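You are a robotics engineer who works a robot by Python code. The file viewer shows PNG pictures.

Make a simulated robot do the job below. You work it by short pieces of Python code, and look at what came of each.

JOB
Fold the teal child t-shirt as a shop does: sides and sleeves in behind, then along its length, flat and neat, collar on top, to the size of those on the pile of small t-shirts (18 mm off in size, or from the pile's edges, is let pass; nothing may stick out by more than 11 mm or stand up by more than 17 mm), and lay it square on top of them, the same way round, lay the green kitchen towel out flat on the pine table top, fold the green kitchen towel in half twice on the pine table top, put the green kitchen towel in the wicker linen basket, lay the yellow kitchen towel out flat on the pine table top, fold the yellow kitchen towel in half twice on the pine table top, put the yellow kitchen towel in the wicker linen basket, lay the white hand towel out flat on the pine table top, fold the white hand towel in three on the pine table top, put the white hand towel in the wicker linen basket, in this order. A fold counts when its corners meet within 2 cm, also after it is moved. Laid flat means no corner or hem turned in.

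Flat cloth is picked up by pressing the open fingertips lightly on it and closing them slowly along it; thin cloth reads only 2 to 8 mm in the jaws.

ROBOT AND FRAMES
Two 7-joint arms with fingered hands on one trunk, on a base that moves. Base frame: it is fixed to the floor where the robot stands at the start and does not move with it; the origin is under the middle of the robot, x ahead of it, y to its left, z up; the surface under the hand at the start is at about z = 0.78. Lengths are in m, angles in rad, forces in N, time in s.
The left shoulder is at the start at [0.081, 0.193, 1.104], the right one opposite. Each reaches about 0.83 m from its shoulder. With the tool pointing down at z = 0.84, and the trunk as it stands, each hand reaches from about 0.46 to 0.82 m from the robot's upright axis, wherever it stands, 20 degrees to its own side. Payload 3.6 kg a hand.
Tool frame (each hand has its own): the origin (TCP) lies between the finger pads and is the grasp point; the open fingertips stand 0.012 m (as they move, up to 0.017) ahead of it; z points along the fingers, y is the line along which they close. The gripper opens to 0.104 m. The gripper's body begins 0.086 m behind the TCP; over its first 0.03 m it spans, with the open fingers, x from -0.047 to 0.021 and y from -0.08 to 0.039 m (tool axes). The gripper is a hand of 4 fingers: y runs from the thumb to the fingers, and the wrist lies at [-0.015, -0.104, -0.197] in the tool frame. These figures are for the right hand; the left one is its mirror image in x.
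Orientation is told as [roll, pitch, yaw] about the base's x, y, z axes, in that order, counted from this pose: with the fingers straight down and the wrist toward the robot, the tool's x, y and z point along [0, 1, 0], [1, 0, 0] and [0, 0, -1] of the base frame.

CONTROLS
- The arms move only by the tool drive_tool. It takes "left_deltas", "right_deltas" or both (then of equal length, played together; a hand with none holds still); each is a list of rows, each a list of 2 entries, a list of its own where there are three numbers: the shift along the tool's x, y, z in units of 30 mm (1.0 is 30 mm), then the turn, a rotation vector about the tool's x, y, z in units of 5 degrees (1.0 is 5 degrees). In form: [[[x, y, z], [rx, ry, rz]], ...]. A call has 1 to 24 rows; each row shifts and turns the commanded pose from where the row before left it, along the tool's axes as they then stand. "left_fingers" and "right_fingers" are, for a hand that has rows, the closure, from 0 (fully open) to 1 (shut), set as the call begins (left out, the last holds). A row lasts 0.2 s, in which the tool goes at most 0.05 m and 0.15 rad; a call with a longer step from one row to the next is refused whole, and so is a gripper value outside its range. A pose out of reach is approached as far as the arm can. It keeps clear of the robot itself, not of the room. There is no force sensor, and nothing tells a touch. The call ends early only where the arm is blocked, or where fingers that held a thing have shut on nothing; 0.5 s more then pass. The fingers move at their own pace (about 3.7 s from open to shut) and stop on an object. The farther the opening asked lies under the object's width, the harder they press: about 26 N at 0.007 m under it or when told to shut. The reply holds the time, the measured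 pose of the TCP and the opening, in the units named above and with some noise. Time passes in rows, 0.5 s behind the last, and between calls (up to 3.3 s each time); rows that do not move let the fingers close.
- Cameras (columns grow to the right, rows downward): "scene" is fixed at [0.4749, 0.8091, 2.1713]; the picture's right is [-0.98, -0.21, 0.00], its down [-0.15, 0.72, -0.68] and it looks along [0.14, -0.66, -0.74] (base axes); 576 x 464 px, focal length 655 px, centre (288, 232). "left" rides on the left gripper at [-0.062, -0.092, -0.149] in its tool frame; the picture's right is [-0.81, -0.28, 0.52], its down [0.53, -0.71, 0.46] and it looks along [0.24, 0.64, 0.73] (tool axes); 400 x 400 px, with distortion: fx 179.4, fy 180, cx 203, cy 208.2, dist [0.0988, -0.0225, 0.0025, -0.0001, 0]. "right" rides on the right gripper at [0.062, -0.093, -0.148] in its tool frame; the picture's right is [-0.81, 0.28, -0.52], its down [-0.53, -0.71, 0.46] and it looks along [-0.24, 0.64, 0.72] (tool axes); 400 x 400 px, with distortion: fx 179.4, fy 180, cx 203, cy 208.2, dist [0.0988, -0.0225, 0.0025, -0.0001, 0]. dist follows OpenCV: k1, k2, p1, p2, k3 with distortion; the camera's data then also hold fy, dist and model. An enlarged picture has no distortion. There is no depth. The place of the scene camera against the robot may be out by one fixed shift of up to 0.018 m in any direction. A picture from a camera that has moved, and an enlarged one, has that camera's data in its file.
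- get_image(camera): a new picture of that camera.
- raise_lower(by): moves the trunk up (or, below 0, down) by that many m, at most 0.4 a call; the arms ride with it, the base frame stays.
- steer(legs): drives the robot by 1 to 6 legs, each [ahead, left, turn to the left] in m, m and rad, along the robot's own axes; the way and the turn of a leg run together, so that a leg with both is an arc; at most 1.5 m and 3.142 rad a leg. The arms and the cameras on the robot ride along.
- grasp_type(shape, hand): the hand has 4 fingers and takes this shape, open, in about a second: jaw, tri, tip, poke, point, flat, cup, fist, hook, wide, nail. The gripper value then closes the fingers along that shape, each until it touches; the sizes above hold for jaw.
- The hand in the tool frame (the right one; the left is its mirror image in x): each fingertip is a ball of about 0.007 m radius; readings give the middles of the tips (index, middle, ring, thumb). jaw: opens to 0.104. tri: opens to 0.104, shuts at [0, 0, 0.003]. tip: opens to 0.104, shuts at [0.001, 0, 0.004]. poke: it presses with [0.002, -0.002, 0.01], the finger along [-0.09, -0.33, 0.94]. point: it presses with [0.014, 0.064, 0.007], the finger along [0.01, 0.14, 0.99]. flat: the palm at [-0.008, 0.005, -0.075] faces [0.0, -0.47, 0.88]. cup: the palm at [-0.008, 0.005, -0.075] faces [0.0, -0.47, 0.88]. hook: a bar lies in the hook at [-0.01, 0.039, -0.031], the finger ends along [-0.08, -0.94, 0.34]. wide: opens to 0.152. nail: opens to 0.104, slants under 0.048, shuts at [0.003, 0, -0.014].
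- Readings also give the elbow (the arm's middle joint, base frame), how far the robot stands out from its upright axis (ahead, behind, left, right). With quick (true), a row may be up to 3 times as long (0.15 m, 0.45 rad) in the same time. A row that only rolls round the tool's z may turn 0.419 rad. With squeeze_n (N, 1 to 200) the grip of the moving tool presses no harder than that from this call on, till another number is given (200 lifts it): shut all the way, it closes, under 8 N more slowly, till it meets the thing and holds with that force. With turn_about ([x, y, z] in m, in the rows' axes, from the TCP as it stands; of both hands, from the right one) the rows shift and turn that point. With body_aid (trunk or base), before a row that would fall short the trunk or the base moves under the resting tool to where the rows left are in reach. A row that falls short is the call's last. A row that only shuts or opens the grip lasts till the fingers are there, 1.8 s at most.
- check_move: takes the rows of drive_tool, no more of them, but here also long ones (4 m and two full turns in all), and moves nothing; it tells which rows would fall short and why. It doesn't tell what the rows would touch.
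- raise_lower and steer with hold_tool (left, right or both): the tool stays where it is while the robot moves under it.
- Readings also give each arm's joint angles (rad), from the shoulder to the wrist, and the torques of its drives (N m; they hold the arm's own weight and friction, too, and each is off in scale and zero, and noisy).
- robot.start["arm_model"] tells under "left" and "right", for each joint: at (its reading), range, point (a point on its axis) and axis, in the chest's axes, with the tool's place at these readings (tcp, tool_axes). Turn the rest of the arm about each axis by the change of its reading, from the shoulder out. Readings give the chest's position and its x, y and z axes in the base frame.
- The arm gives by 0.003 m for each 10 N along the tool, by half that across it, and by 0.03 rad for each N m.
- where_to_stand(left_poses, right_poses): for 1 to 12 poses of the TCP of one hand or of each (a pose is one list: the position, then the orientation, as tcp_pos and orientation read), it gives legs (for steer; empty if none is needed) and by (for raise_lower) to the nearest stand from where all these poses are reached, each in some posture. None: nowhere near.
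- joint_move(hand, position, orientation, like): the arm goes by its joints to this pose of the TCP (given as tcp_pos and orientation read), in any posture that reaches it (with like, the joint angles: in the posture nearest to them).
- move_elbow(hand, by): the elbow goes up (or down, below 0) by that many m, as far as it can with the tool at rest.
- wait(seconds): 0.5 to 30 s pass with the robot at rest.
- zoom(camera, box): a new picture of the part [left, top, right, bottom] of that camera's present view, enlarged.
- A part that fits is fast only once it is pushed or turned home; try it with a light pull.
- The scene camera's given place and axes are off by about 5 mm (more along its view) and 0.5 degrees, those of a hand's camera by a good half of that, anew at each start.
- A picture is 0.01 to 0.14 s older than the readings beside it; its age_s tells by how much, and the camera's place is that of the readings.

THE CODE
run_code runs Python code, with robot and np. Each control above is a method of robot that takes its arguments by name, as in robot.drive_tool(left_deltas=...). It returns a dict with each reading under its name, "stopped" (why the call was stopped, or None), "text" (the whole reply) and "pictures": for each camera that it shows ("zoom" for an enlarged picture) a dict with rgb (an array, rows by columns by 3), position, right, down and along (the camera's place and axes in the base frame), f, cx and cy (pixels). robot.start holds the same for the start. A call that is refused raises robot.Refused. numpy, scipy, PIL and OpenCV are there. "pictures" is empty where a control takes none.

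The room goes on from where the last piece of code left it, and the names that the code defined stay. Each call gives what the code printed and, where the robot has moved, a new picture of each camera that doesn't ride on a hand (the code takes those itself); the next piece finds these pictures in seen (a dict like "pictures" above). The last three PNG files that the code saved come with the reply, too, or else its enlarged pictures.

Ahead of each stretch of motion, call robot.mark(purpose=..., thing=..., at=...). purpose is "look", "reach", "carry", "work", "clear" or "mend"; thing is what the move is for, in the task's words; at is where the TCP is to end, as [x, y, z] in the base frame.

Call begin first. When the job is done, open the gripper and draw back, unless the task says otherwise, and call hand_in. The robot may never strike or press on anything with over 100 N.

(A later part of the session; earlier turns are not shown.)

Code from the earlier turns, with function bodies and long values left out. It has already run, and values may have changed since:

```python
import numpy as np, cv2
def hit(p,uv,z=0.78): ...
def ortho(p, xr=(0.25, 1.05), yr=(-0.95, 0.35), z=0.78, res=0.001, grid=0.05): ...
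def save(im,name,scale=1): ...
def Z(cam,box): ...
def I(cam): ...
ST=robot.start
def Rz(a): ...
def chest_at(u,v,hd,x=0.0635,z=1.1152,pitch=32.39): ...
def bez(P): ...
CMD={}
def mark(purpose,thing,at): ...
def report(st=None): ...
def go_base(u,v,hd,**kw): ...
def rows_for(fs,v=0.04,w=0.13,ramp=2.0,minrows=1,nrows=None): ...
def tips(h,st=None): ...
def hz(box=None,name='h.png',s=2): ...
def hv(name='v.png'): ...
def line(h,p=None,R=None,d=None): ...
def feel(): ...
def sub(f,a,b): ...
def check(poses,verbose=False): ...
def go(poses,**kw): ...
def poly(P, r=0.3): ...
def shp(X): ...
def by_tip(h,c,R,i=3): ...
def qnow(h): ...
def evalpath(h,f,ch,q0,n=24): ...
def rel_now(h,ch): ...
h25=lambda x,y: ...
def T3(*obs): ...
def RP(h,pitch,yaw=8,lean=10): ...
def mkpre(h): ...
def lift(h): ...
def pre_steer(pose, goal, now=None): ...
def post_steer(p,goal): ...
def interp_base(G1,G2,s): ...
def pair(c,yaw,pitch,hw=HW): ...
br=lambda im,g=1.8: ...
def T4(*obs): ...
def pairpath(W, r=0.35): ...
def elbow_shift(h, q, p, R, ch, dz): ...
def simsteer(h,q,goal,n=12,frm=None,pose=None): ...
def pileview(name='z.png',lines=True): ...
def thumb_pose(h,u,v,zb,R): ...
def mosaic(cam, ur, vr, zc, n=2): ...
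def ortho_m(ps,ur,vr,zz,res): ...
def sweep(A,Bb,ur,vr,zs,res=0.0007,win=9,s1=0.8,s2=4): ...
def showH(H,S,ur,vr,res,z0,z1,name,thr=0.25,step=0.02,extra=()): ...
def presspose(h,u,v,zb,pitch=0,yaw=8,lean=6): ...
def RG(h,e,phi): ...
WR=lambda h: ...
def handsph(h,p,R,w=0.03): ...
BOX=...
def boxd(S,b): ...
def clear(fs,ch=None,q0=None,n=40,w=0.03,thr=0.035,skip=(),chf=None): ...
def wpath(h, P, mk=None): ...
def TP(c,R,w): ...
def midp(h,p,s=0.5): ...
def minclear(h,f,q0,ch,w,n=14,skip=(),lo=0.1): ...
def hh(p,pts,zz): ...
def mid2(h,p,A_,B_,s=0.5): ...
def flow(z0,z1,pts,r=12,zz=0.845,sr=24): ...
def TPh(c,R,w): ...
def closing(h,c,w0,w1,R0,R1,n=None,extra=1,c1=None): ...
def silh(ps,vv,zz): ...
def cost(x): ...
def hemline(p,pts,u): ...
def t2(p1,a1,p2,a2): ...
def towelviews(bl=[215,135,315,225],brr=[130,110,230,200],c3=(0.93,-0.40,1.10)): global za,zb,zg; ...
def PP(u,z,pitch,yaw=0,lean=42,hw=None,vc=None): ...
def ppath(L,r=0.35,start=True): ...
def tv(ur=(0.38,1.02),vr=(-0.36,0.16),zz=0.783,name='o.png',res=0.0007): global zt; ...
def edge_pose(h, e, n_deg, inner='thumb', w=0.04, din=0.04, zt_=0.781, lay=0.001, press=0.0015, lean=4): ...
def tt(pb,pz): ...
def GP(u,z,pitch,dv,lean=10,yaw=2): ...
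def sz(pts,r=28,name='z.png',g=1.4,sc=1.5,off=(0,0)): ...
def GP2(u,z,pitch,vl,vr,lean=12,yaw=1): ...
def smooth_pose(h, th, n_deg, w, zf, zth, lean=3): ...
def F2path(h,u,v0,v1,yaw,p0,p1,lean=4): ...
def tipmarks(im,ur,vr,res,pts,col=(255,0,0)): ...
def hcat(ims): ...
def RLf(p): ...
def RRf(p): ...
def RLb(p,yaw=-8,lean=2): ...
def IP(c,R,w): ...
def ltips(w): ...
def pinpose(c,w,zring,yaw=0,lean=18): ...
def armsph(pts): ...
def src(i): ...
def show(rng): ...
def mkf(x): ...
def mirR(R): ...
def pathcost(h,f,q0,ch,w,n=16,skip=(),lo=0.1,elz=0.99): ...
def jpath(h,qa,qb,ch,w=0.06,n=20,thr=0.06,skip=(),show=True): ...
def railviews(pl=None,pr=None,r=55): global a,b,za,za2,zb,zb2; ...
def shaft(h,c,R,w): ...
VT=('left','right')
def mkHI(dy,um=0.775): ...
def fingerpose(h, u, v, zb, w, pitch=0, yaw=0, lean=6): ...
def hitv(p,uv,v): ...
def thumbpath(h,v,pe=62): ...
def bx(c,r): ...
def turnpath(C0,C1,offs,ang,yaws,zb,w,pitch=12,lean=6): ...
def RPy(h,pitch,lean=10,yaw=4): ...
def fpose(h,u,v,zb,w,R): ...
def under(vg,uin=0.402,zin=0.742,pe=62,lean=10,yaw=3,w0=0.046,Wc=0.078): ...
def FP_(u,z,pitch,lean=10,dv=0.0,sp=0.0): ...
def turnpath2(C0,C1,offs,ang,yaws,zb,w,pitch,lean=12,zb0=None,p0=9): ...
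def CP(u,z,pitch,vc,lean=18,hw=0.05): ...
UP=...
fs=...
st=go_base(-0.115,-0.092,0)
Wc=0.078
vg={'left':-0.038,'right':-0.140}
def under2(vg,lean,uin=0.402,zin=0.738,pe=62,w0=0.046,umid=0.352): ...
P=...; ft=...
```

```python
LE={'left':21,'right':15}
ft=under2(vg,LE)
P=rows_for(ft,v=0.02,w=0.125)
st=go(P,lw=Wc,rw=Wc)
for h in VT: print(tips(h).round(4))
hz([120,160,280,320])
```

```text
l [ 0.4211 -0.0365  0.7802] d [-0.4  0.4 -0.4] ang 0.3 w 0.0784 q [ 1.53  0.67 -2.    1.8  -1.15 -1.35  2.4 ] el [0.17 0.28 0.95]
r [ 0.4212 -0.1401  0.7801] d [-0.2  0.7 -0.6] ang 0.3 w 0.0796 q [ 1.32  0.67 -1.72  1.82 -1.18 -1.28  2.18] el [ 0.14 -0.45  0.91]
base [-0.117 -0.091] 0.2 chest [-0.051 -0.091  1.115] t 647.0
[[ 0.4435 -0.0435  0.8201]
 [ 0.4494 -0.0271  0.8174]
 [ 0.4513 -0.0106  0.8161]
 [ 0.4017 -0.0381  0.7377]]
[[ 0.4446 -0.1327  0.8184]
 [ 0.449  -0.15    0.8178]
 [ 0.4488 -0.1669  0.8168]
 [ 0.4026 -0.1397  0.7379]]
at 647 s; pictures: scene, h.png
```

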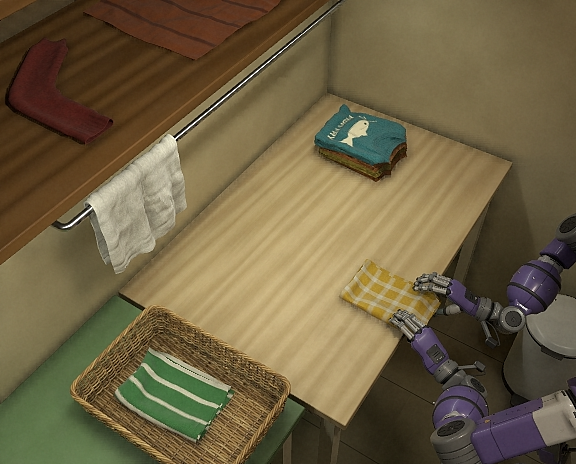

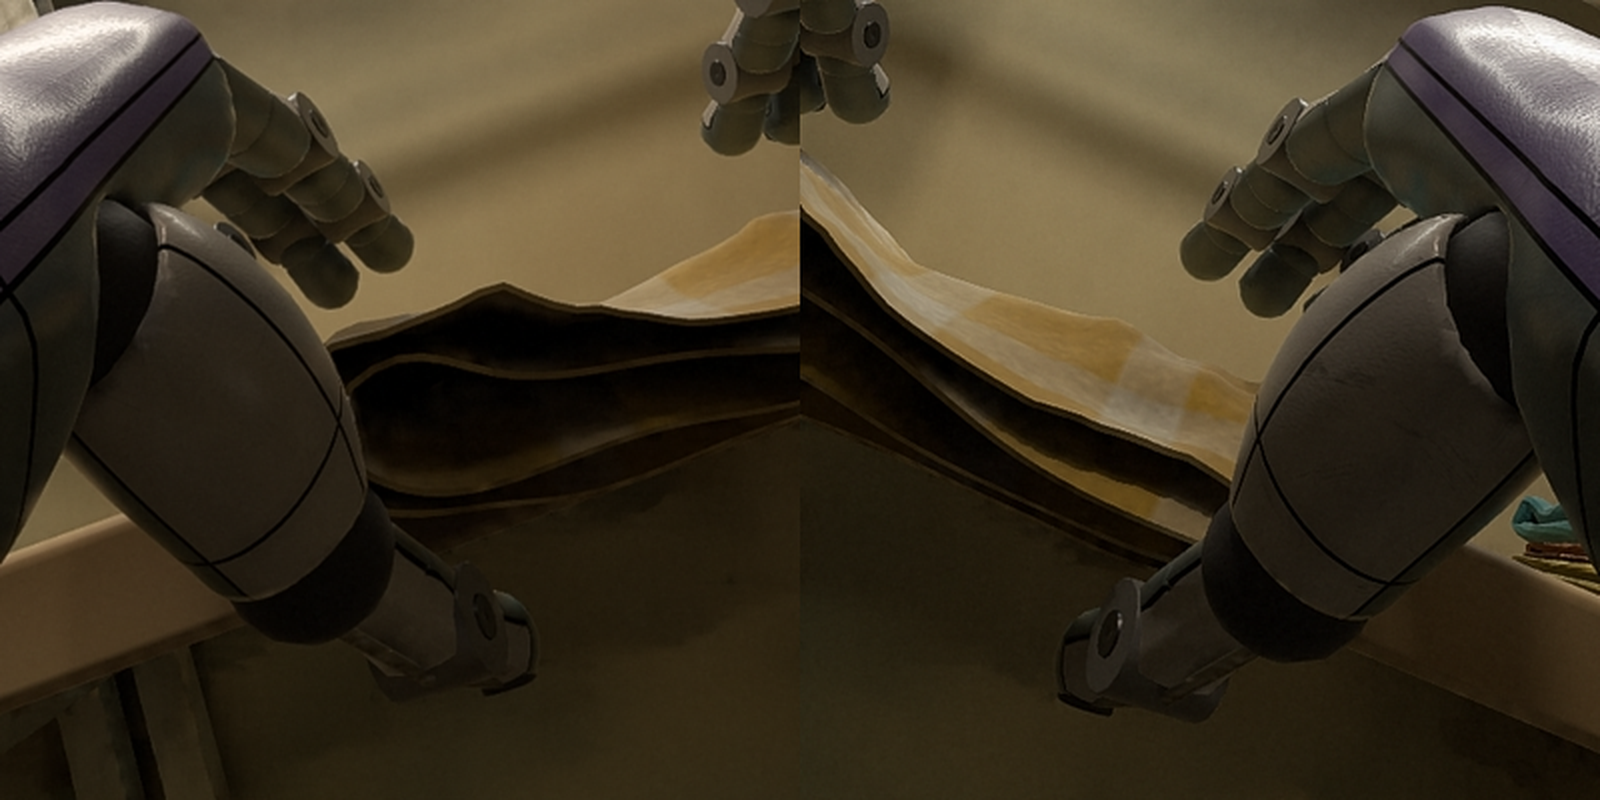

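```python
Rc={h:CMD[h][1] for h in VT}
P={h:closing(h,(0.402,vg[h],0.738),Wc,0.024,Rc[h],Rc[h],extra=0,c1=(0.400,vg[h],0.773)) for h in VT}
st=go(P,lw=0.024,rw=0.024)
hz([120,160,280,320])
zf=sz([(0.39,-0.155,0.79),(0.39,-0.03,0.79)],r=24,g=1.3,sc=1.3,name='z0.png')
```

```text
l [ 0.4067 -0.0377  0.792 ] d [-0.2 -0.7  0.2] ang 0.3 w 0.0137 q [ 1.54  0.7  -2.01  1.88 -1.15 -1.38  2.36] el [0.17 0.28 0.95]
r [ 0.4063 -0.1404  0.7924] d [-0.4  0.3  0.6] ang 0.3 w 0.0246 q [ 1.32  0.7  -1.74  1.9  -1.17 -1.32  2.13] el [ 0.14 -0.46  0.91]
base [-0.117 -0.091] 0.2 chest [-0.051 -0.091  1.116] t 649.4
at 649 s; pictures: scene, h.png, z0.png
```

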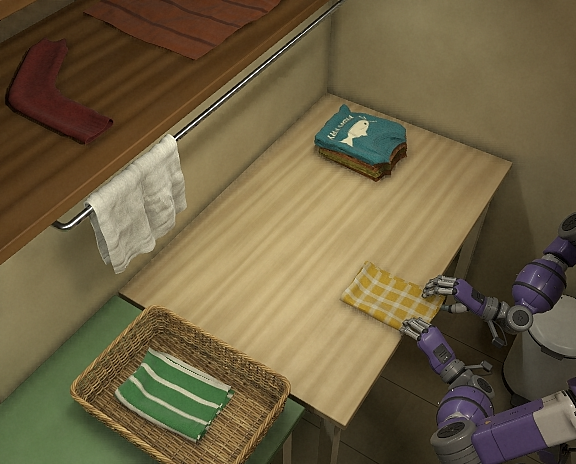

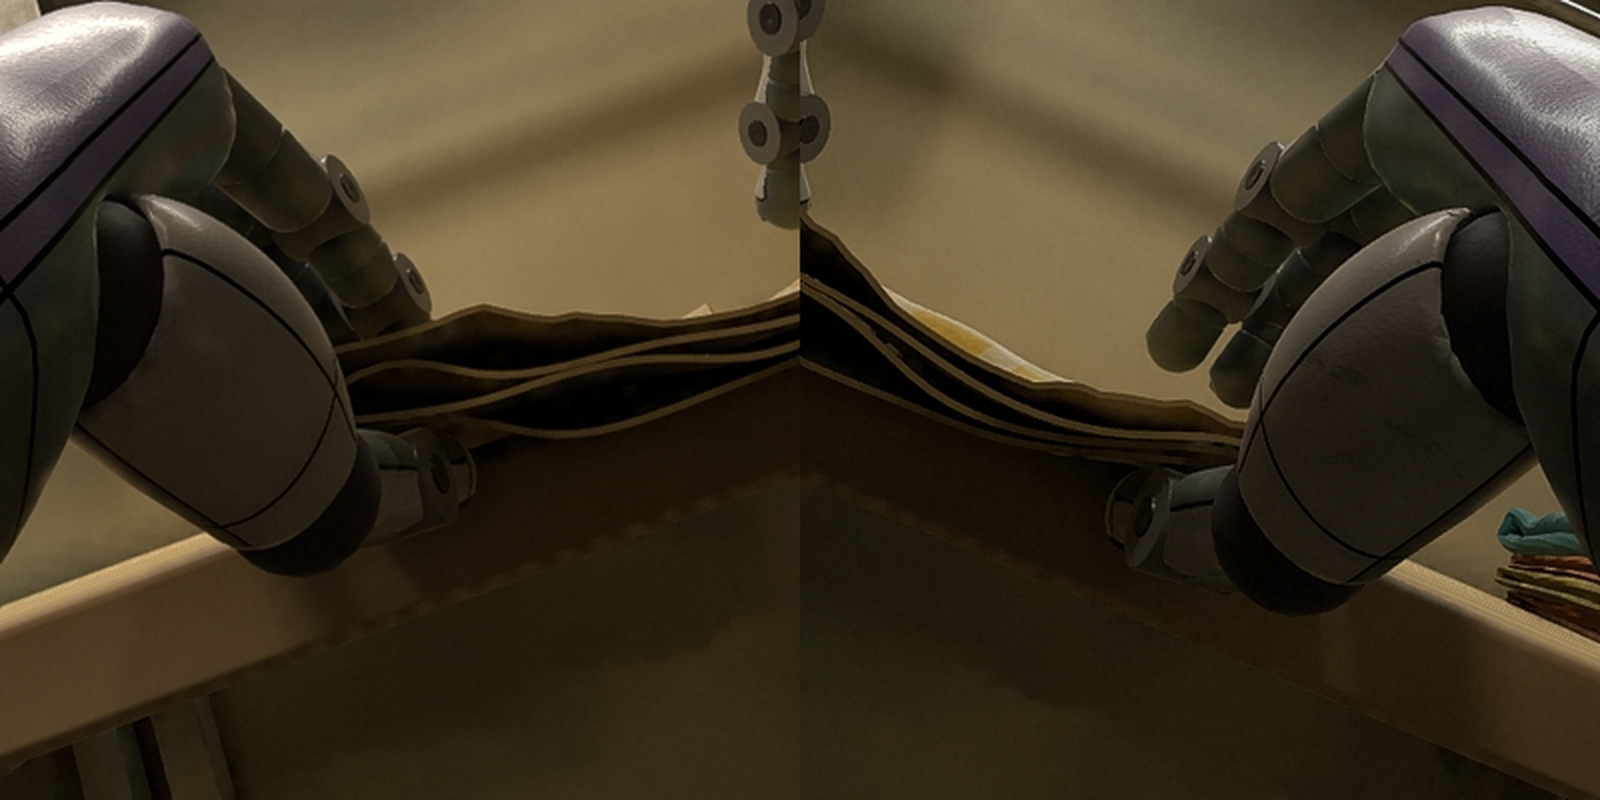

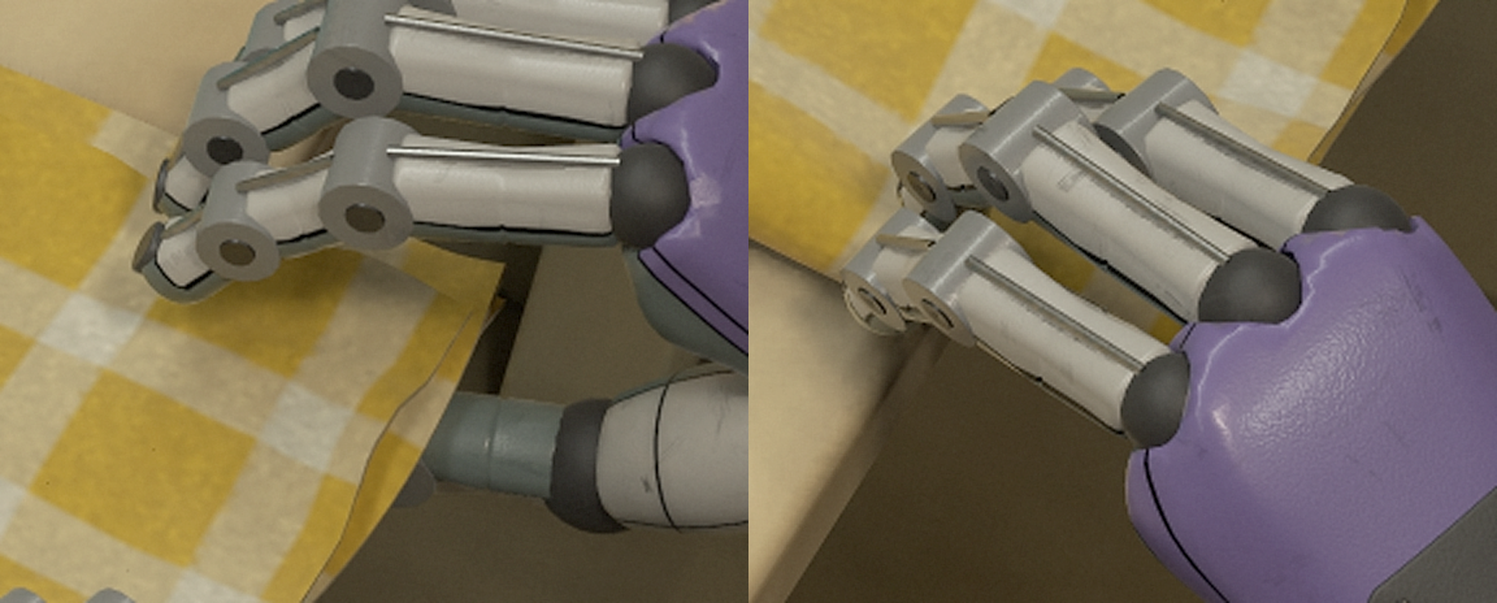

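```python
P={h:closing(h,(0.400,vg[h],0.773),0.024,0.004,Rc[h],Rc[h],n=4,extra=2,c1=(0.401,vg[h],0.781)) for h in VT}
st=go(P,lw=0.0,rw=0.0,quiet=True); feel()
hz([120,160,280,320])
print({h:CMD[h][0].round(4) for h in VT})
print(ST['text'][:1500] if isinstance(ST,dict) and 'text' in ST else st['text'][:1500])
```

```text
l tips [[-5.3, 7.1, 3.5], [11.7, 7.9, 3.1], [27.0, 3.5, 1.1], [0.2, -8.3, 1.7]] tq [10.59, 2.07, 3.77, 2.98, -0.29, -0.39, 0.09] tipz [0.7895 0.7874 0.7818 0.7757]
r tips [[6.2, 2.9, 4.2], [-14.1, 4.0, 6.4], [-27.5, 1.2, 1.3], [0.3, -10.9, 3.8]] tq [6.87, 2.32, 2.8, 4.48, -0.11, -0.14, 0.09] tipz [0.7867 0.7843 0.7826 0.774 ]
{'left': array([ 0.4031, -0.0369,  0.791 ]), 'right': array([ 0.403 , -0.1408,  0.791 ])}
time_s: 651.2
left_tcp_pos: [0.3614, -0.1808, 0.7908]
left_orientation: [-0.372, -1.084, -0.372]
left_grip_width: 0.0074
left_shape: jaw
left_fingertips: [[-0.0053, 0.0071, 0.0035], [0.0117, 0.0079, 0.0031], [0.027, 0.0035, 0.0011], [0.0002, -0.0083, 0.0017]]
left_joint angles: [1.529, 0.7, -2.016, 1.883, -1.155, -1.388, 2.353]
left_joint torques: [10.59, 2.07, 3.77, 2.98, -0.29, -0.39, 0.09]
left_elbow: [0.259, 0.202, 0.95]
right_tcp_pos: [0.324, -0.277, 0.7923]
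right_orientation: [0.251, -1.084, -0.361]
right_grip_width: 0.0
right_shape: jaw
right_fingertips: [[0.0062, 0.0029, 0.0042], [-0.0141, 0.004, 0.0064], [-0.0275, 0.0012, 0.0013], [0.0003, -0.0109, 0.0038]]
right_joint angles: [1.311, 0.698, -1.74, 1.904, -1.175, -1.325, 2.126]
right_joint torques: [6.87, 2.32, 2.8, 4.48, -0.11, -0.14, 0.09]
right_elbow: [-0.039, -0.481, 0.913]
left joints allow a turn about the tool's z of: [2.269, -3.316]
right joints allow a turn about the tool's z of: [3.142, -2.269]
trunk travel left (down, up): [-0.337, 0.199]
robot x, y, heading: [-0.142, -0.0424, -0.368]
stands out: [0.54, 0.28, 0.45, 0.44]
chest position: [-0.0812, -0.0665, 1.116]
chest axes: [[0.788, -0.3051, -0.5348], [0.3611, 0.9325, 0.0], [0.4987, -0.1931, 0.845]]
at 651 s; pictures: scene, h.png
```

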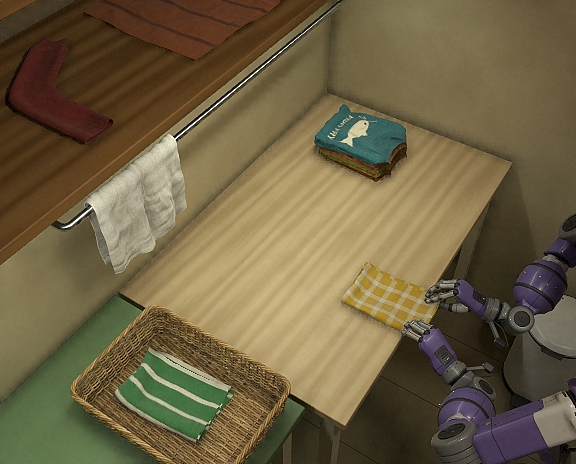

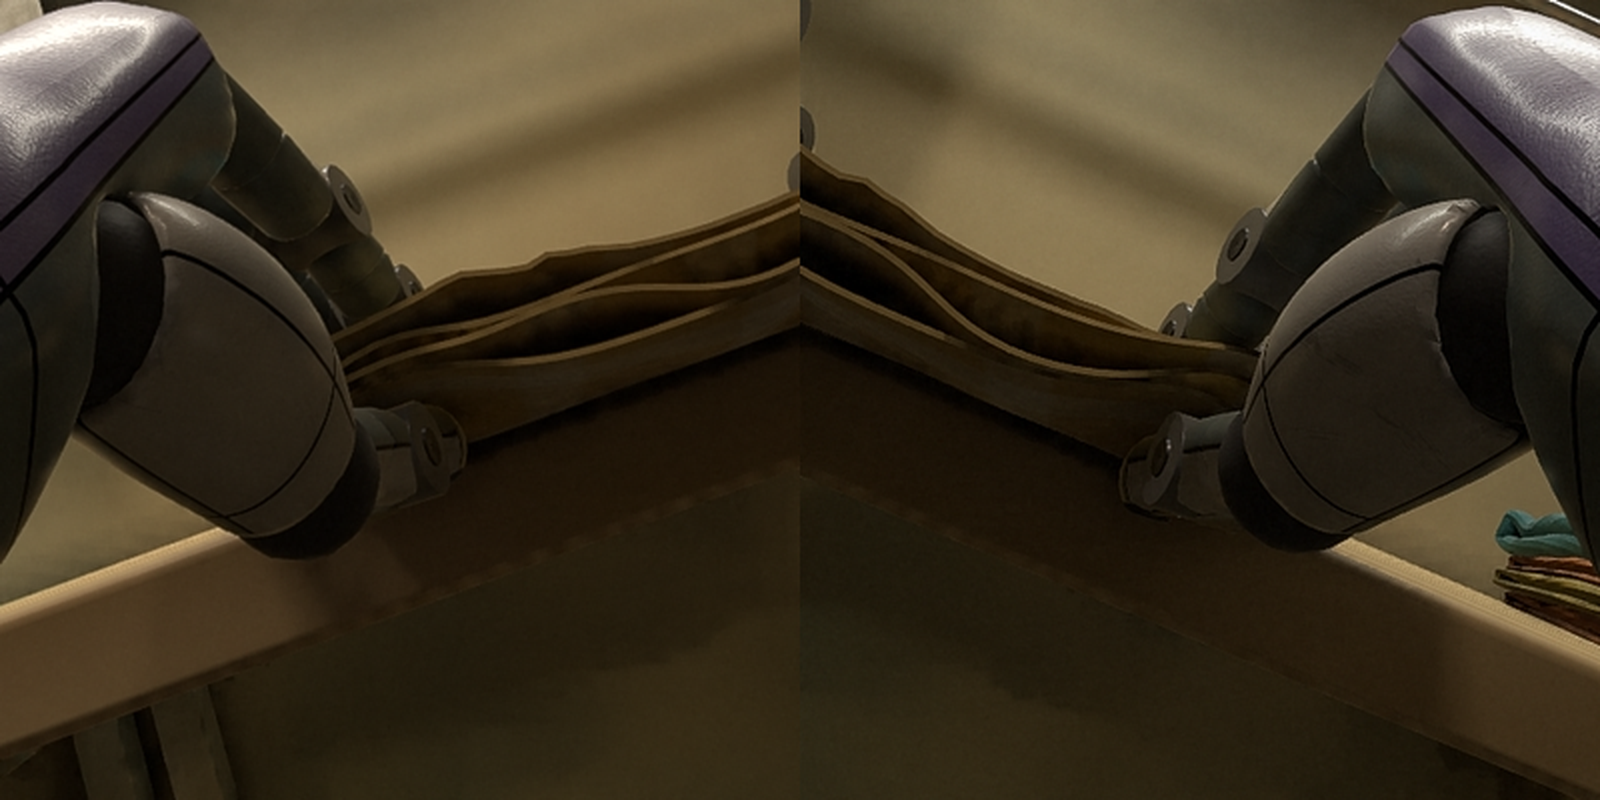

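```python
def CP(u,z,pitch,vc,hw=0.052,yaw=0):
    out={}
    for h,s_ in(('left',1),('right',-1)):
        d=Rz(yaw)@np.array([0,s_*hw,0]); out[h]=(np.array([u,vc,z])+d,Rz(yaw)@RP(h,pitch,0,LE[h]))
    return out
vc0=-0.0889
fs=ppath([CP(0.425,0.825,54,vc0),CP(0.50,0.90,38,vc0),CP(0.585,1.0,28,vc0),CP(0.60,1.15,30,vc0)],0.45)
q=clear(fs,w=0,thr=0.03)
LAY=[CP(0.895,1.075,30,0.44),CP(0.893,1.02,30,0.44),CP(0.79,0.915,30,0.44),CP(0.712,0.832,22,0.44)]
for ub,vb,hd in [(0.11,0.23,12),(0.11,0.24,15)]:
    c=np.array([ub,vb])+Rz(hd)[:2,:2]@np.array([0.716,0.002])
    f2={h:poly([CP(c[0],1.15,30,c[1],yaw=hd)[h]]+[L[h] for L in LAY],0.35) for h in VT}
    print(ub,vb,hd,c.round(3)); clear(f2,ch=chest_at(ub,vb,hd),q0=q,w=0.0,thr=0.04,skip=('green',))
mark('carry','yellow kitchen towel',(0.712,0.44,0.832))
st=go(rows_for(fs,v=0.024,w=0.125)); feel()
```

```text
left err 0.0 margin 0.28 (1.0, 1) q [ 2.69  0.56 -1.94  1.49  1.08 -0.62  1.39] el [0.21 0.24 1.24] | table 0.005@0.00#2
right err 0.0 margin 0.43 (0.32, 4) q [ 2.35  0.54 -1.4   1.48  0.87 -1.    1.14] el [ 0.24 -0.42  1.17] | table 0.007@0.00#2
  arms apart 0.021@0.00 #12 #12
0.11 0.23 12 [0.81  0.381]
left err 0.0 margin 0.02 (0.78, 3) q [ 2.44  0.67 -2.55  1.66  2.45  0.35 -0.11] el [0.36 0.66 1.16] | bskL 0.019@1.00#10, bskN 0.024@1.00#13
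right err 0.0 margin 0.6 (0.28, 2) q [ 1.84  0.36 -1.66  1.73  0.19 -1.33  1.87] el [0.53 0.04 1.01] | white 0.005@0.28#5, bskR 0.013@1.00#10, bskN 0.031@1.00#13
  arms apart 0.021@0.10 #12 #12
0.11 0.24 15 [0.801 0.427]
left err 0.0 margin 0.02 (0.78, 3) q [ 2.43  0.56 -2.55  1.63  2.46  0.37 -0.07] el [0.36 0.66 1.16] | bskL 0.019@1.00#10, bskN 0.024@1.00#13
right err 0.0 margin 0.61 (0.0, 1) q [ 1.83  0.46 -1.65  1.8   0.18 -1.35  1.89] el [0.54 0.04 1.01] | white 0.005@0.28#5, bskR 0.013@1.00#10, bskN 0.031@1.00#13
  arms apart 0.021@0.10 #12 #12
l [ 0.5993 -0.0375  1.1494] d [-0.7 -0.6 -0.6] ang 0.2 w 0.0074 q [ 2.67  0.57 -1.91  1.49  1.08 -0.63  1.38] el [0.21 0.25 1.24]
r [ 0.5999 -0.1408  1.1495] d [-0.1  0.1 -0.5] ang 0.2 w 0.0 q [ 2.35  0.54 -1.4   1.48  0.88 -1.    1.14] el [ 0.24 -0.42  1.17]
base [-0.117 -0.091] 0.2 chest [-0.051 -0.092  1.116] t 655.8
l tips [[-5.3, 7.1, 3.5], [11.7, 7.9, 3.1], [28.0, 3.0, 0.5], [-1.1, -7.4, 0.8]] tq [16.45, -0.54, 6.47, -2.34, -0.29, 0.58, 0.14] tipz [1.1448 1.1402 1.1348 1.1384]
r tips [[7.0, 3.0, 4.4], [-11.8, 3.3, 5.0], [-28.0, -0.3, 0.8], [0.5, -10.3, 3.9]] tq [14.51, -0.64, 5.46, 0.53, -0.68, 0.71, 0.16] tipz [1.1419 1.1373 1.1354 1.1342]
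at 656 s; pictures: scene
```

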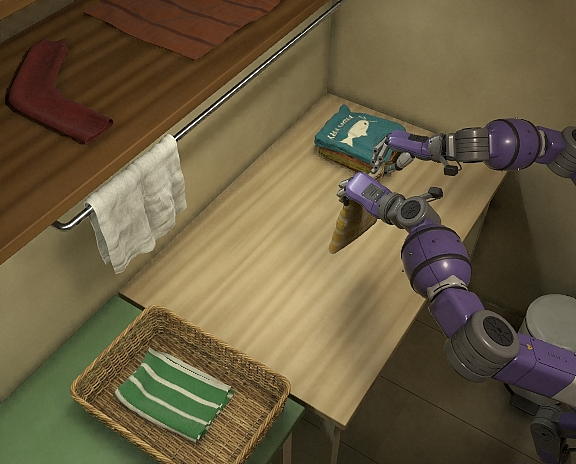

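```python
zf=sz([(0.61,-0.09,1.06)],r=70,g=1.3,sc=1.5,name='z0.png'); hv()
for ub,vb,hd in [(0.11,0.24,15),(0.11,0.25,20),(0.10,0.26,25)]:
  for pt in (30,40):
    LAY=[CP(0.885,1.07,pt,0.44),CP(0.885,1.02,pt,0.44),CP(0.785,0.912,pt,0.44),CP(0.712,0.832,26,0.44)]
    c=np.array([ub,vb])+Rz(hd)[:2,:2]@np.array([0.716,0.002])
    f2={h:poly([CP(c[0],1.15,30,c[1],yaw=hd)[h]]+[L[h] for L in LAY],0.35) for h in VT}
    print(ub,vb,hd,pt,c.round(3)); clear(f2,ch=chest_at(ub,vb,hd),w=0.0,thr=0.04,skip=('green',))
print(BOX['white'])
```

```text
0.11 0.24 15 30 [0.801 0.427]
left err 0.0 margin 0.3 (0.0, 1) q [ 1.68  0.83 -1.43  1.65  0.52 -0.34  1.16] el [0.29 0.7  1.01] | bskL 0.013@1.00#13, bskN 0.012@1.00#13
right err 0.0 margin 0.61 (0.0, 1) q [ 1.82  0.46 -1.67  1.81  0.08 -1.37  1.92] el [0.53 0.04 1.01] | white 0.015@0.30#5, bskR 0.009@1.00#10, bskN 0.019@1.00#13
  arms apart 0.021@0.10 #12 #12
0.11 0.24 15 40 [0.801 0.427]
left err 0.0 margin 0.02 (0.92, 3) q [ 2.4   0.57 -2.55  1.65  2.41  0.46 -0.07] el [0.36 0.67 1.15] | bskL 0.013@1.00#13, bskN 0.012@1.00#13
right err 0.0 margin 0.61 (0.0, 1) q [ 1.78  0.46 -1.62  1.81  0.06 -1.38  1.88] el [0.53 0.04 1.  ] | white 0.021@0.30#5, bskR 0.009@1.00#10, bskN 0.019@1.00#13
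  arms apart 0.021@0.10 #12 #12
0.11 0.25 20 30 [0.782 0.497]
left err 0.0 margin 0.11 (0.3, 4) q [ 1.71  0.68 -1.46  1.58  0.56 -0.35  1.11] el [0.28 0.7  1.  ] | bskL 0.013@1.00#13, bskN 0.012@1.00#13
right err 0.0 margin 0.6 (1.0, 4) q [ 1.8   0.61 -1.66  1.92  0.07 -1.41  1.94] el [0.55 0.04 1.01] | white 0.015@0.30#5, bskR 0.009@1.00#10, bskN 0.019@1.00#13
  arms apart 0.020@0.10 #12 #12
0.11 0.25 20 40 [0.782 0.497]
left err 0.0 margin 0.1 (1.0, 3) q [ 2.35  0.45 -2.46  1.58  2.46  0.42 -0.11] el [0.35 0.67 1.14] | bskL 0.013@1.00#13, bskN 0.012@1.00#13
right err 0.0 margin 0.6 (1.0, 6) q [ 1.76  0.61 -1.62  1.92  0.05 -1.41  1.91] el [0.54 0.04 1.  ] | white 0.021@0.30#5, bskR 0.009@1.00#10, bskN 0.019@1.00#13
  arms apart 0.020@0.10 #12 #12
0.1 0.26 25 30 [0.748 0.564]
left err 0.101 margin -0.25 (0.55, 4) q [ 1.81 -0.13 -0.63  0.05  1.79 -0.74 -1.04] el [0.39 0.54 1.03] | bskL 0.001@1.00#14, bskN 0.001@1.00#14
right err 0.0 margin 0.53 (1.0, 4) q [ 1.78  0.76 -1.65  1.98  0.06 -1.4   1.96] el [0.54 0.04 1.02] | white 0.015@0.30#5, bskR 0.009@1.00#10, bskN 0.019@1.00#13
  arms apart 0.019@0.10 #12 #12
0.1 0.26 25 40 [0.748 0.564]
left err 0.007 margin -0.17 (0.3, 4) q [ 1.44  0.41 -0.99  1.45  0.81 -0.56  0.47] el [0.26 0.66 0.93] | bskL 0.013@1.00#13, bskN 0.012@1.00#13
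right err 0.0 margin 0.53 (1.0, 4) q [ 1.75  0.76 -1.61  1.98  0.05 -1.4   1.93] el [0.54 0.04 1.01] | white 0.021@0.30#5, bskR 0.009@1.00#10, bskN 0.019@1.00#13
  arms apart 0.019@0.10 #12 #12
([0.918, 0.155, 1.08], [0.97, 0.4, 1.3])
at 657 s; pictures: z0.png, v.png
```

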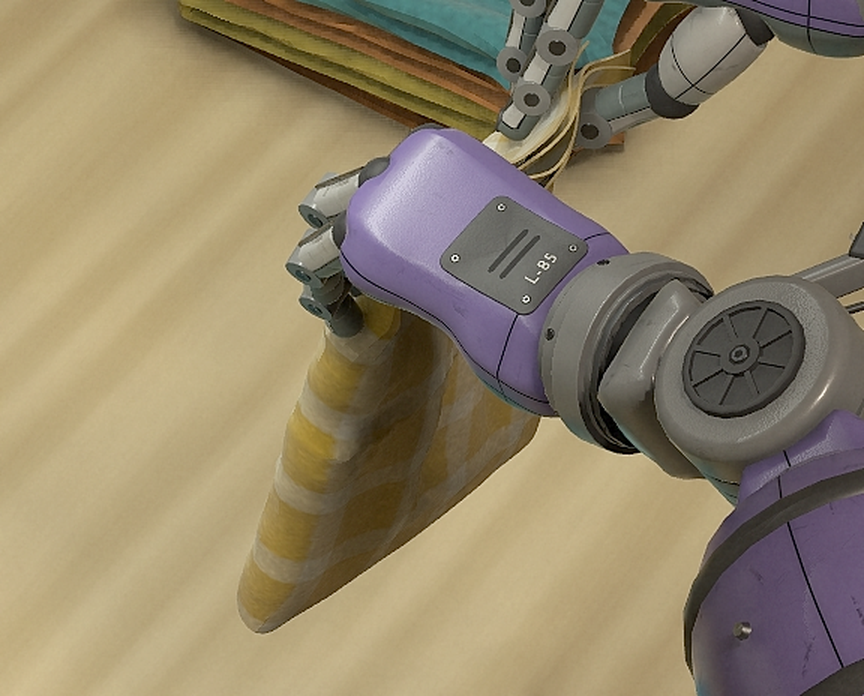

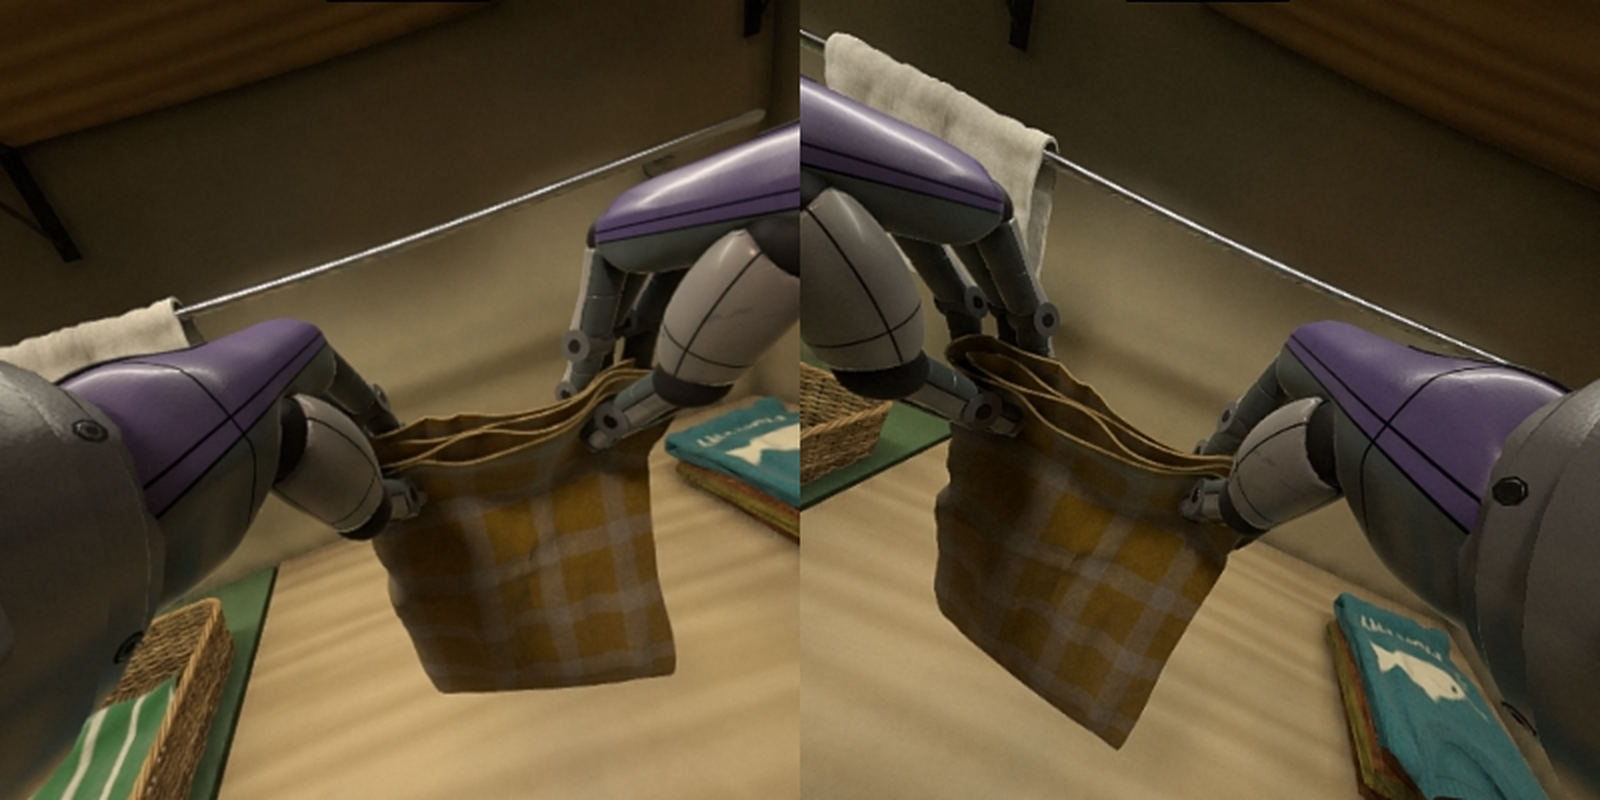

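```python
st=go_base(0.11,0.27,12); print(st.get('stopped'))
zb=Z('scene',[55,240,335,464]); save(br(zb['rgb'],1.2),'z0.png',1.6); hv()
```

```text
l [0.7988 0.4726 1.1494] d [0. 0. 0.] ang 0.0 w 0.0074 q [ 2.67  0.57 -1.91  1.49  1.07 -0.63  1.38] el [0.36 0.67 1.24]
r [0.8203 0.3717 1.1498] d [0. 0. 0.] ang 0.0 w 0.0 q [ 2.35  0.54 -1.4   1.48  0.88 -1.    1.14] el [0.53 0.02 1.17]
base [0.11 0.27] 12.2 chest [0.174 0.284 1.116] t 660.4
None
at 661 s; pictures: scene, z0.png, v.png
```

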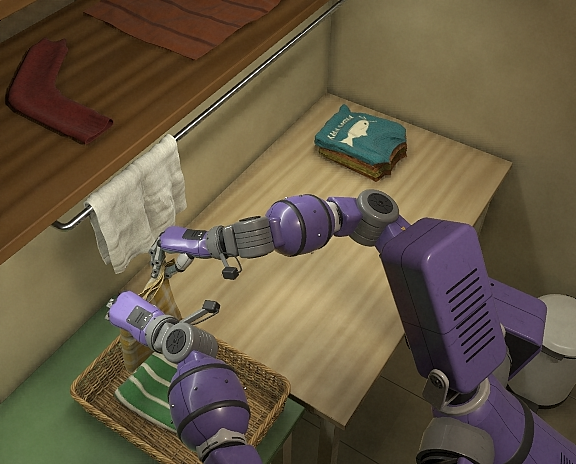

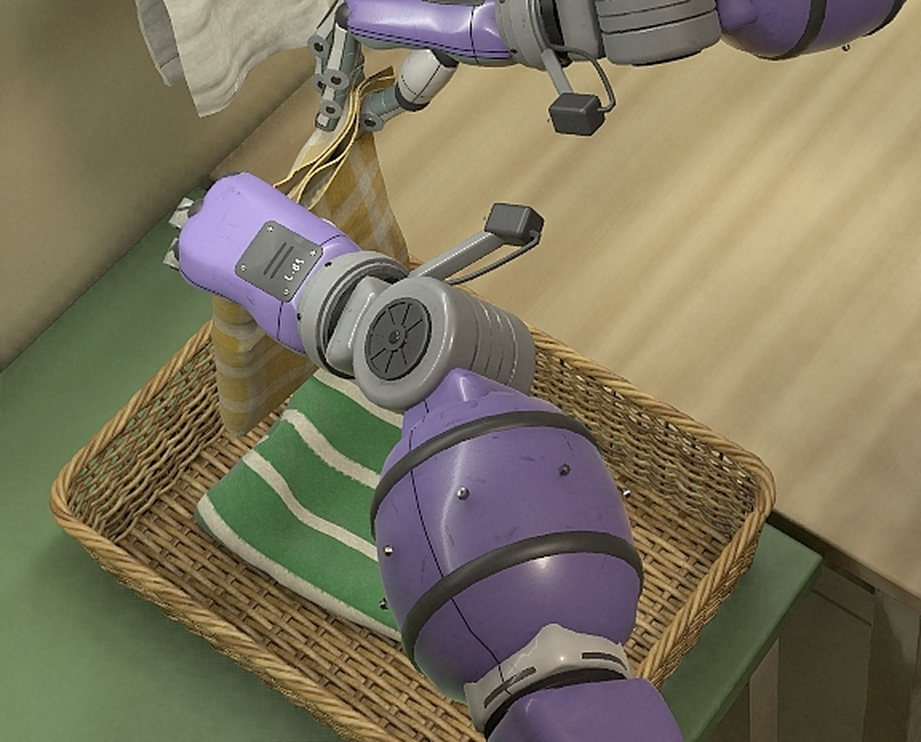

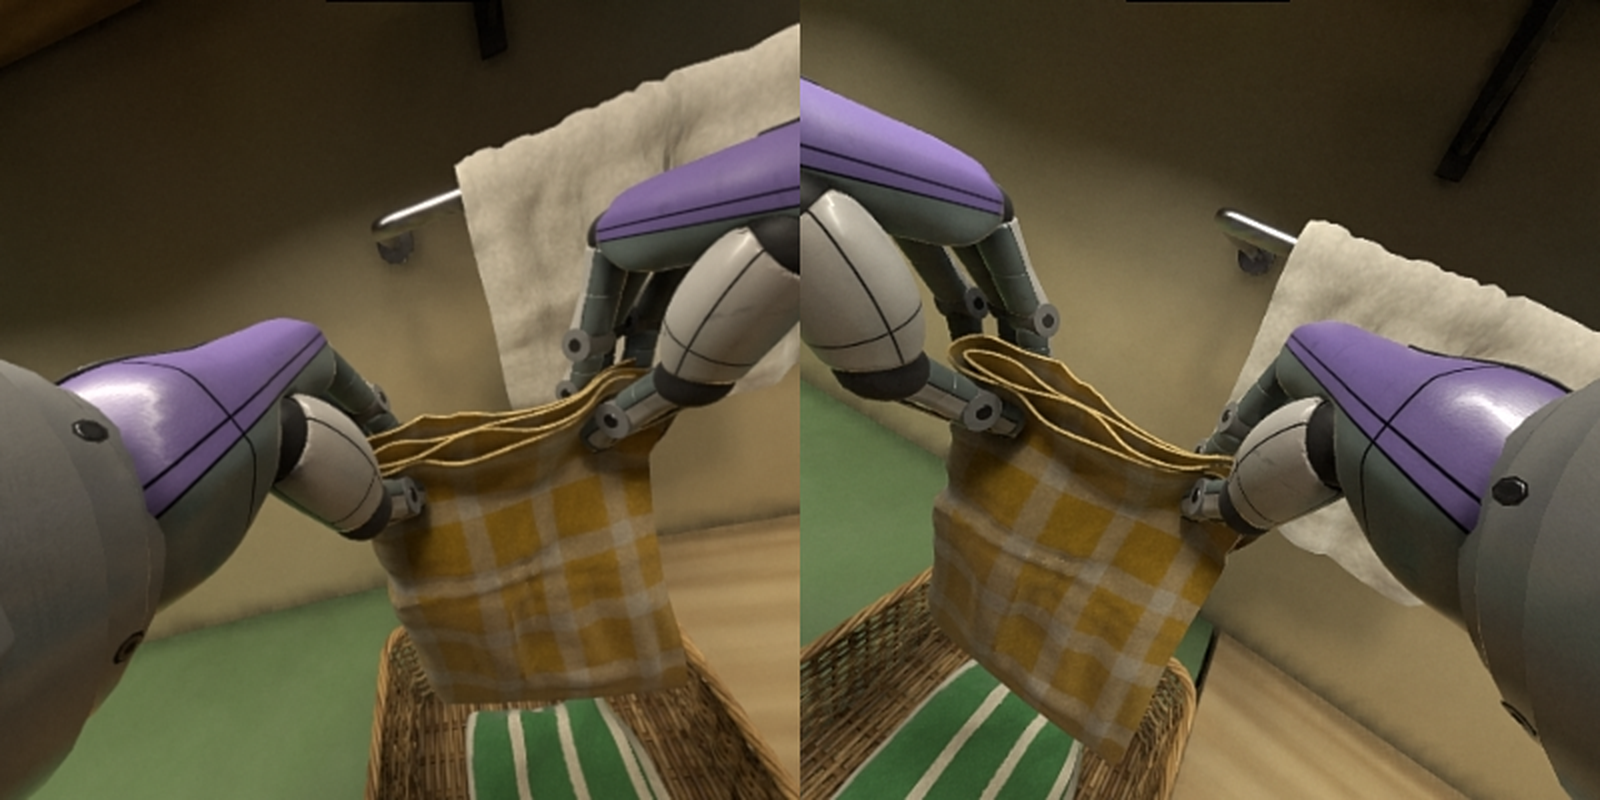

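```python
a=I('left'); b=I('right')
print(T4((a,(220,349)),(b,(67.5,311))), T4((a,(343,345)),(b,(164,378.5))))
print('green far-left',hit(a,(235,355),0.80),'far-right',hit(a,(303,351),0.805),hit(b,(140,366),0.805))
o=ortho(zb,(0.55,0.98),(0.28,0.62),0.80,0.0006); save(br(o,1.2),'o.png',1.3)
LAY=[CP(0.875,1.075,30,0.44),CP(0.878,1.025,30,0.44),CP(0.80,0.925,30,0.44),CP(0.715,0.838,22,0.44)]
f2=ppath(LAY,0.35)
clear(f2,w=0.0,thr=0.04,skip=('green',))
```

```text
(array([0.8249, 0.5086, 0.9501]), [[0.7, 1.9], [1.1, -1.9]]) (array([0.8302, 0.3425, 0.9307]), [[-2.1, -3.2], [-1.2, 3.6]])
green far-left [[0.90748908 0.51517117 0.8       ]] far-right [[0.8973123  0.37885746 0.805     ]] [[0.89692407 0.38687132 0.805     ]]
left err 0.0 margin 0.3 (0.0, 1) q [ 1.8   0.85 -1.56  1.71  0.5  -0.43  1.32] el [0.32 0.73 1.03] | bskL 0.023@1.00#10, bskN 0.030@1.00#13
right err 0.0 margin 0.61 (0.0, 1) q [ 1.83  0.49 -1.64  1.84  0.18 -1.32  1.86] el [0.53 0.04 1.02] | white 0.023@0.42#5, bskR 0.018@1.00#10, bskN 0.037@1.00#13
  arms apart 0.021@0.12 #12 #12
at 661 s; pictures: o.png
```

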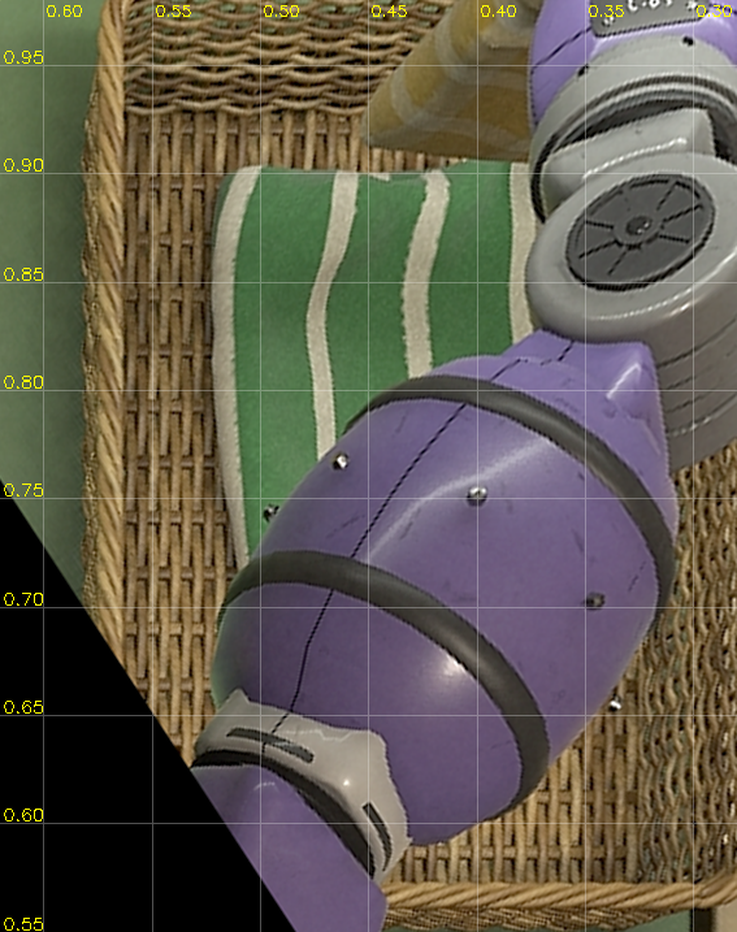

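```python
LAY=[CP(0.89,1.045,32,0.44,yaw=7),CP(0.888,1.008,32,0.44,yaw=6),CP(0.808,0.927,30,0.44,yaw=2)]
f2=ppath(LAY,0.3)
clear(f2,w=0.0,thr=0.04,skip=('green',))
P=rows_for(f2,v=0.018,w=0.1); print(len(P['left']),check(P))
st=go(P); feel()
zb=Z('scene',[55,240,335,464]); save(br(zb['rgb'],1.2),'z0.png',1.6); hv()
```

```text
left err 0.0 margin 0.3 (0.0, 1) q [ 2.06  0.67 -1.69  1.44  0.55 -0.33  1.4 ] el [0.37 0.7  1.08] | 
right err 0.0 margin 0.61 (0.0, 1) q [ 1.94  0.48 -1.51  1.61  0.23 -1.1   1.65] el [0.53 0.04 1.05] | white 0.003@0.35#5
  arms apart 0.022@0.85 #12 #12
18 True
l [0.8065 0.4922 0.9272] d [0.3 0.2 0.2] ang 0.4 w 0.0074 q [ 2.06  0.67 -1.7   1.45  0.52 -0.33  1.42] el [0.37 0.7  1.08]
r [0.8099 0.3882 0.9266] d [ 0.1  0.1 -0.4] ang 0.3 w 0.0 q [ 1.94  0.48 -1.51  1.61  0.23 -1.1   1.65] el [0.53 0.04 1.05]
base [0.11  0.271] 12.2 chest [0.174 0.284 1.116] t 665.3
l tips [[-5.3, 7.1, 3.5], [11.7, 7.9, 3.1], [28.0, 3.0, 0.5], [-1.1, -7.4, 0.8]] tq [17.27, 0.67, 6.92, 0.42, 0.03, 0.54, 0.04] tipz [0.9226 0.9181 0.9126 0.9162]
r tips [[7.0, 3.0, 4.4], [-11.8, 3.3, 5.0], [-28.0, -0.3, 0.8], [1.1, -10.2, 4.0]] tq [14.74, -0.32, 5.7, 1.75, -0.74, 0.21, 0.06] tipz [0.919  0.9144 0.9125 0.9114]
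at 665 s; pictures: scene, z0.png, v.png
```

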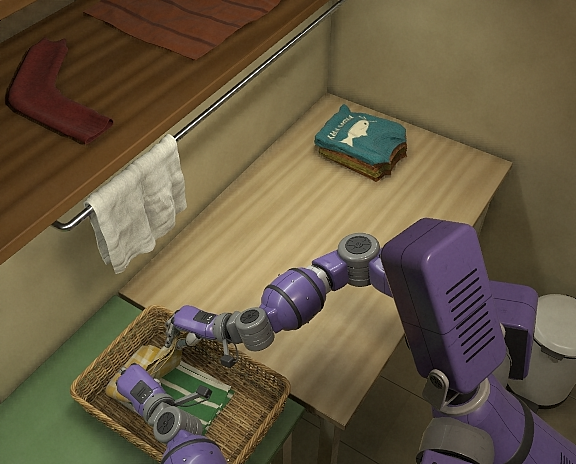

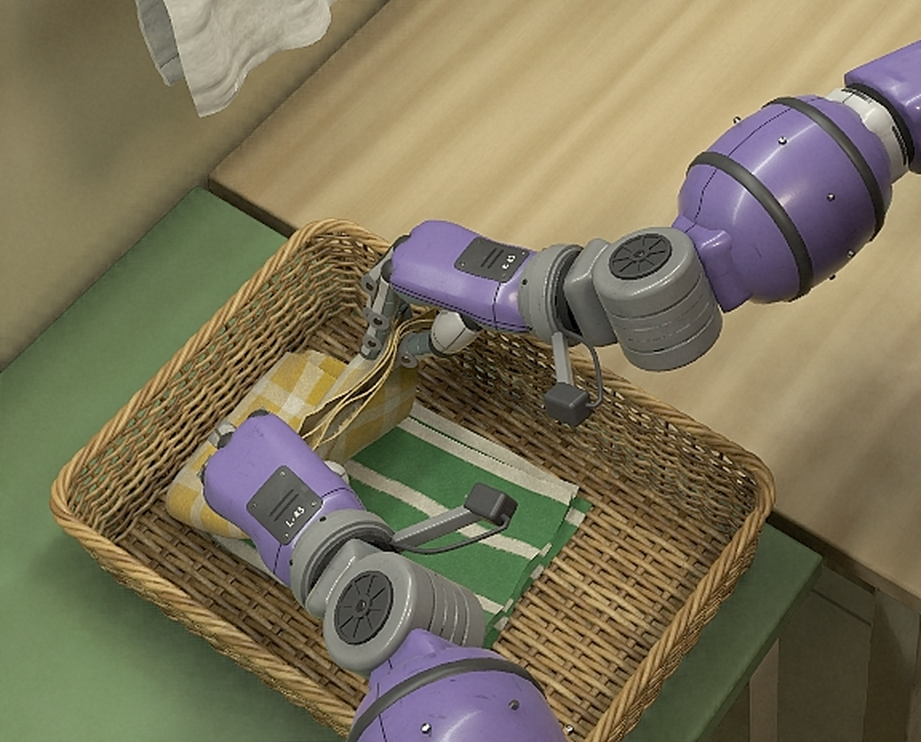

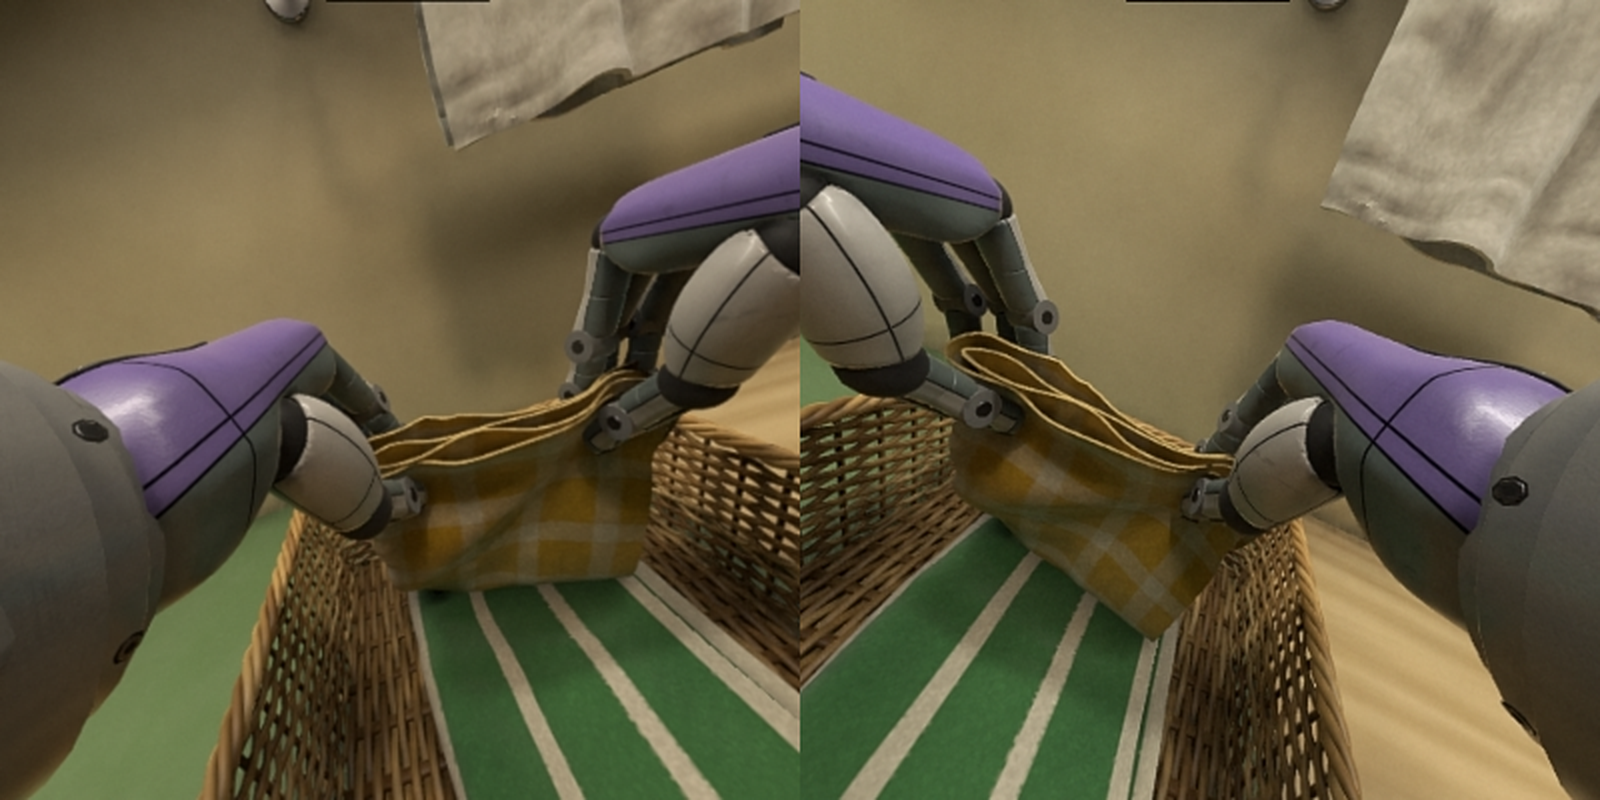

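```python
o=ortho(zb,(0.55,0.98),(0.28,0.62),0.81,0.0006); save(br(o,1.2),'o.png',1.3)
LAY=[CP(0.75,0.868,27,0.441),CP(0.718,0.836,22,0.441)]
f2=ppath(LAY,0.3)
clear(f2,w=0.0,thr=0.04,skip=('green',))
P=rows_for(f2,v=0.014,w=0.1); print(len(P['left']),check(P))
```

```text
left err 0.0 margin 0.82 (1.0, 4) q [ 1.89  0.84 -1.69  1.7   0.42 -0.39  1.46] el [0.32 0.73 1.05] | bskL 0.021@1.00#10, bskN 0.028@1.00#13
right err 0.0 margin 0.69 (1.0, 4) q [ 1.78  0.49 -1.57  1.83  0.16 -1.31  1.8 ] el [0.52 0.04 1.  ] | bskR 0.017@1.00#10, bskN 0.035@1.00#13
  arms apart 0.022@0.25 #12 #12
12 True
at 665 s; pictures: scene, o.png
```

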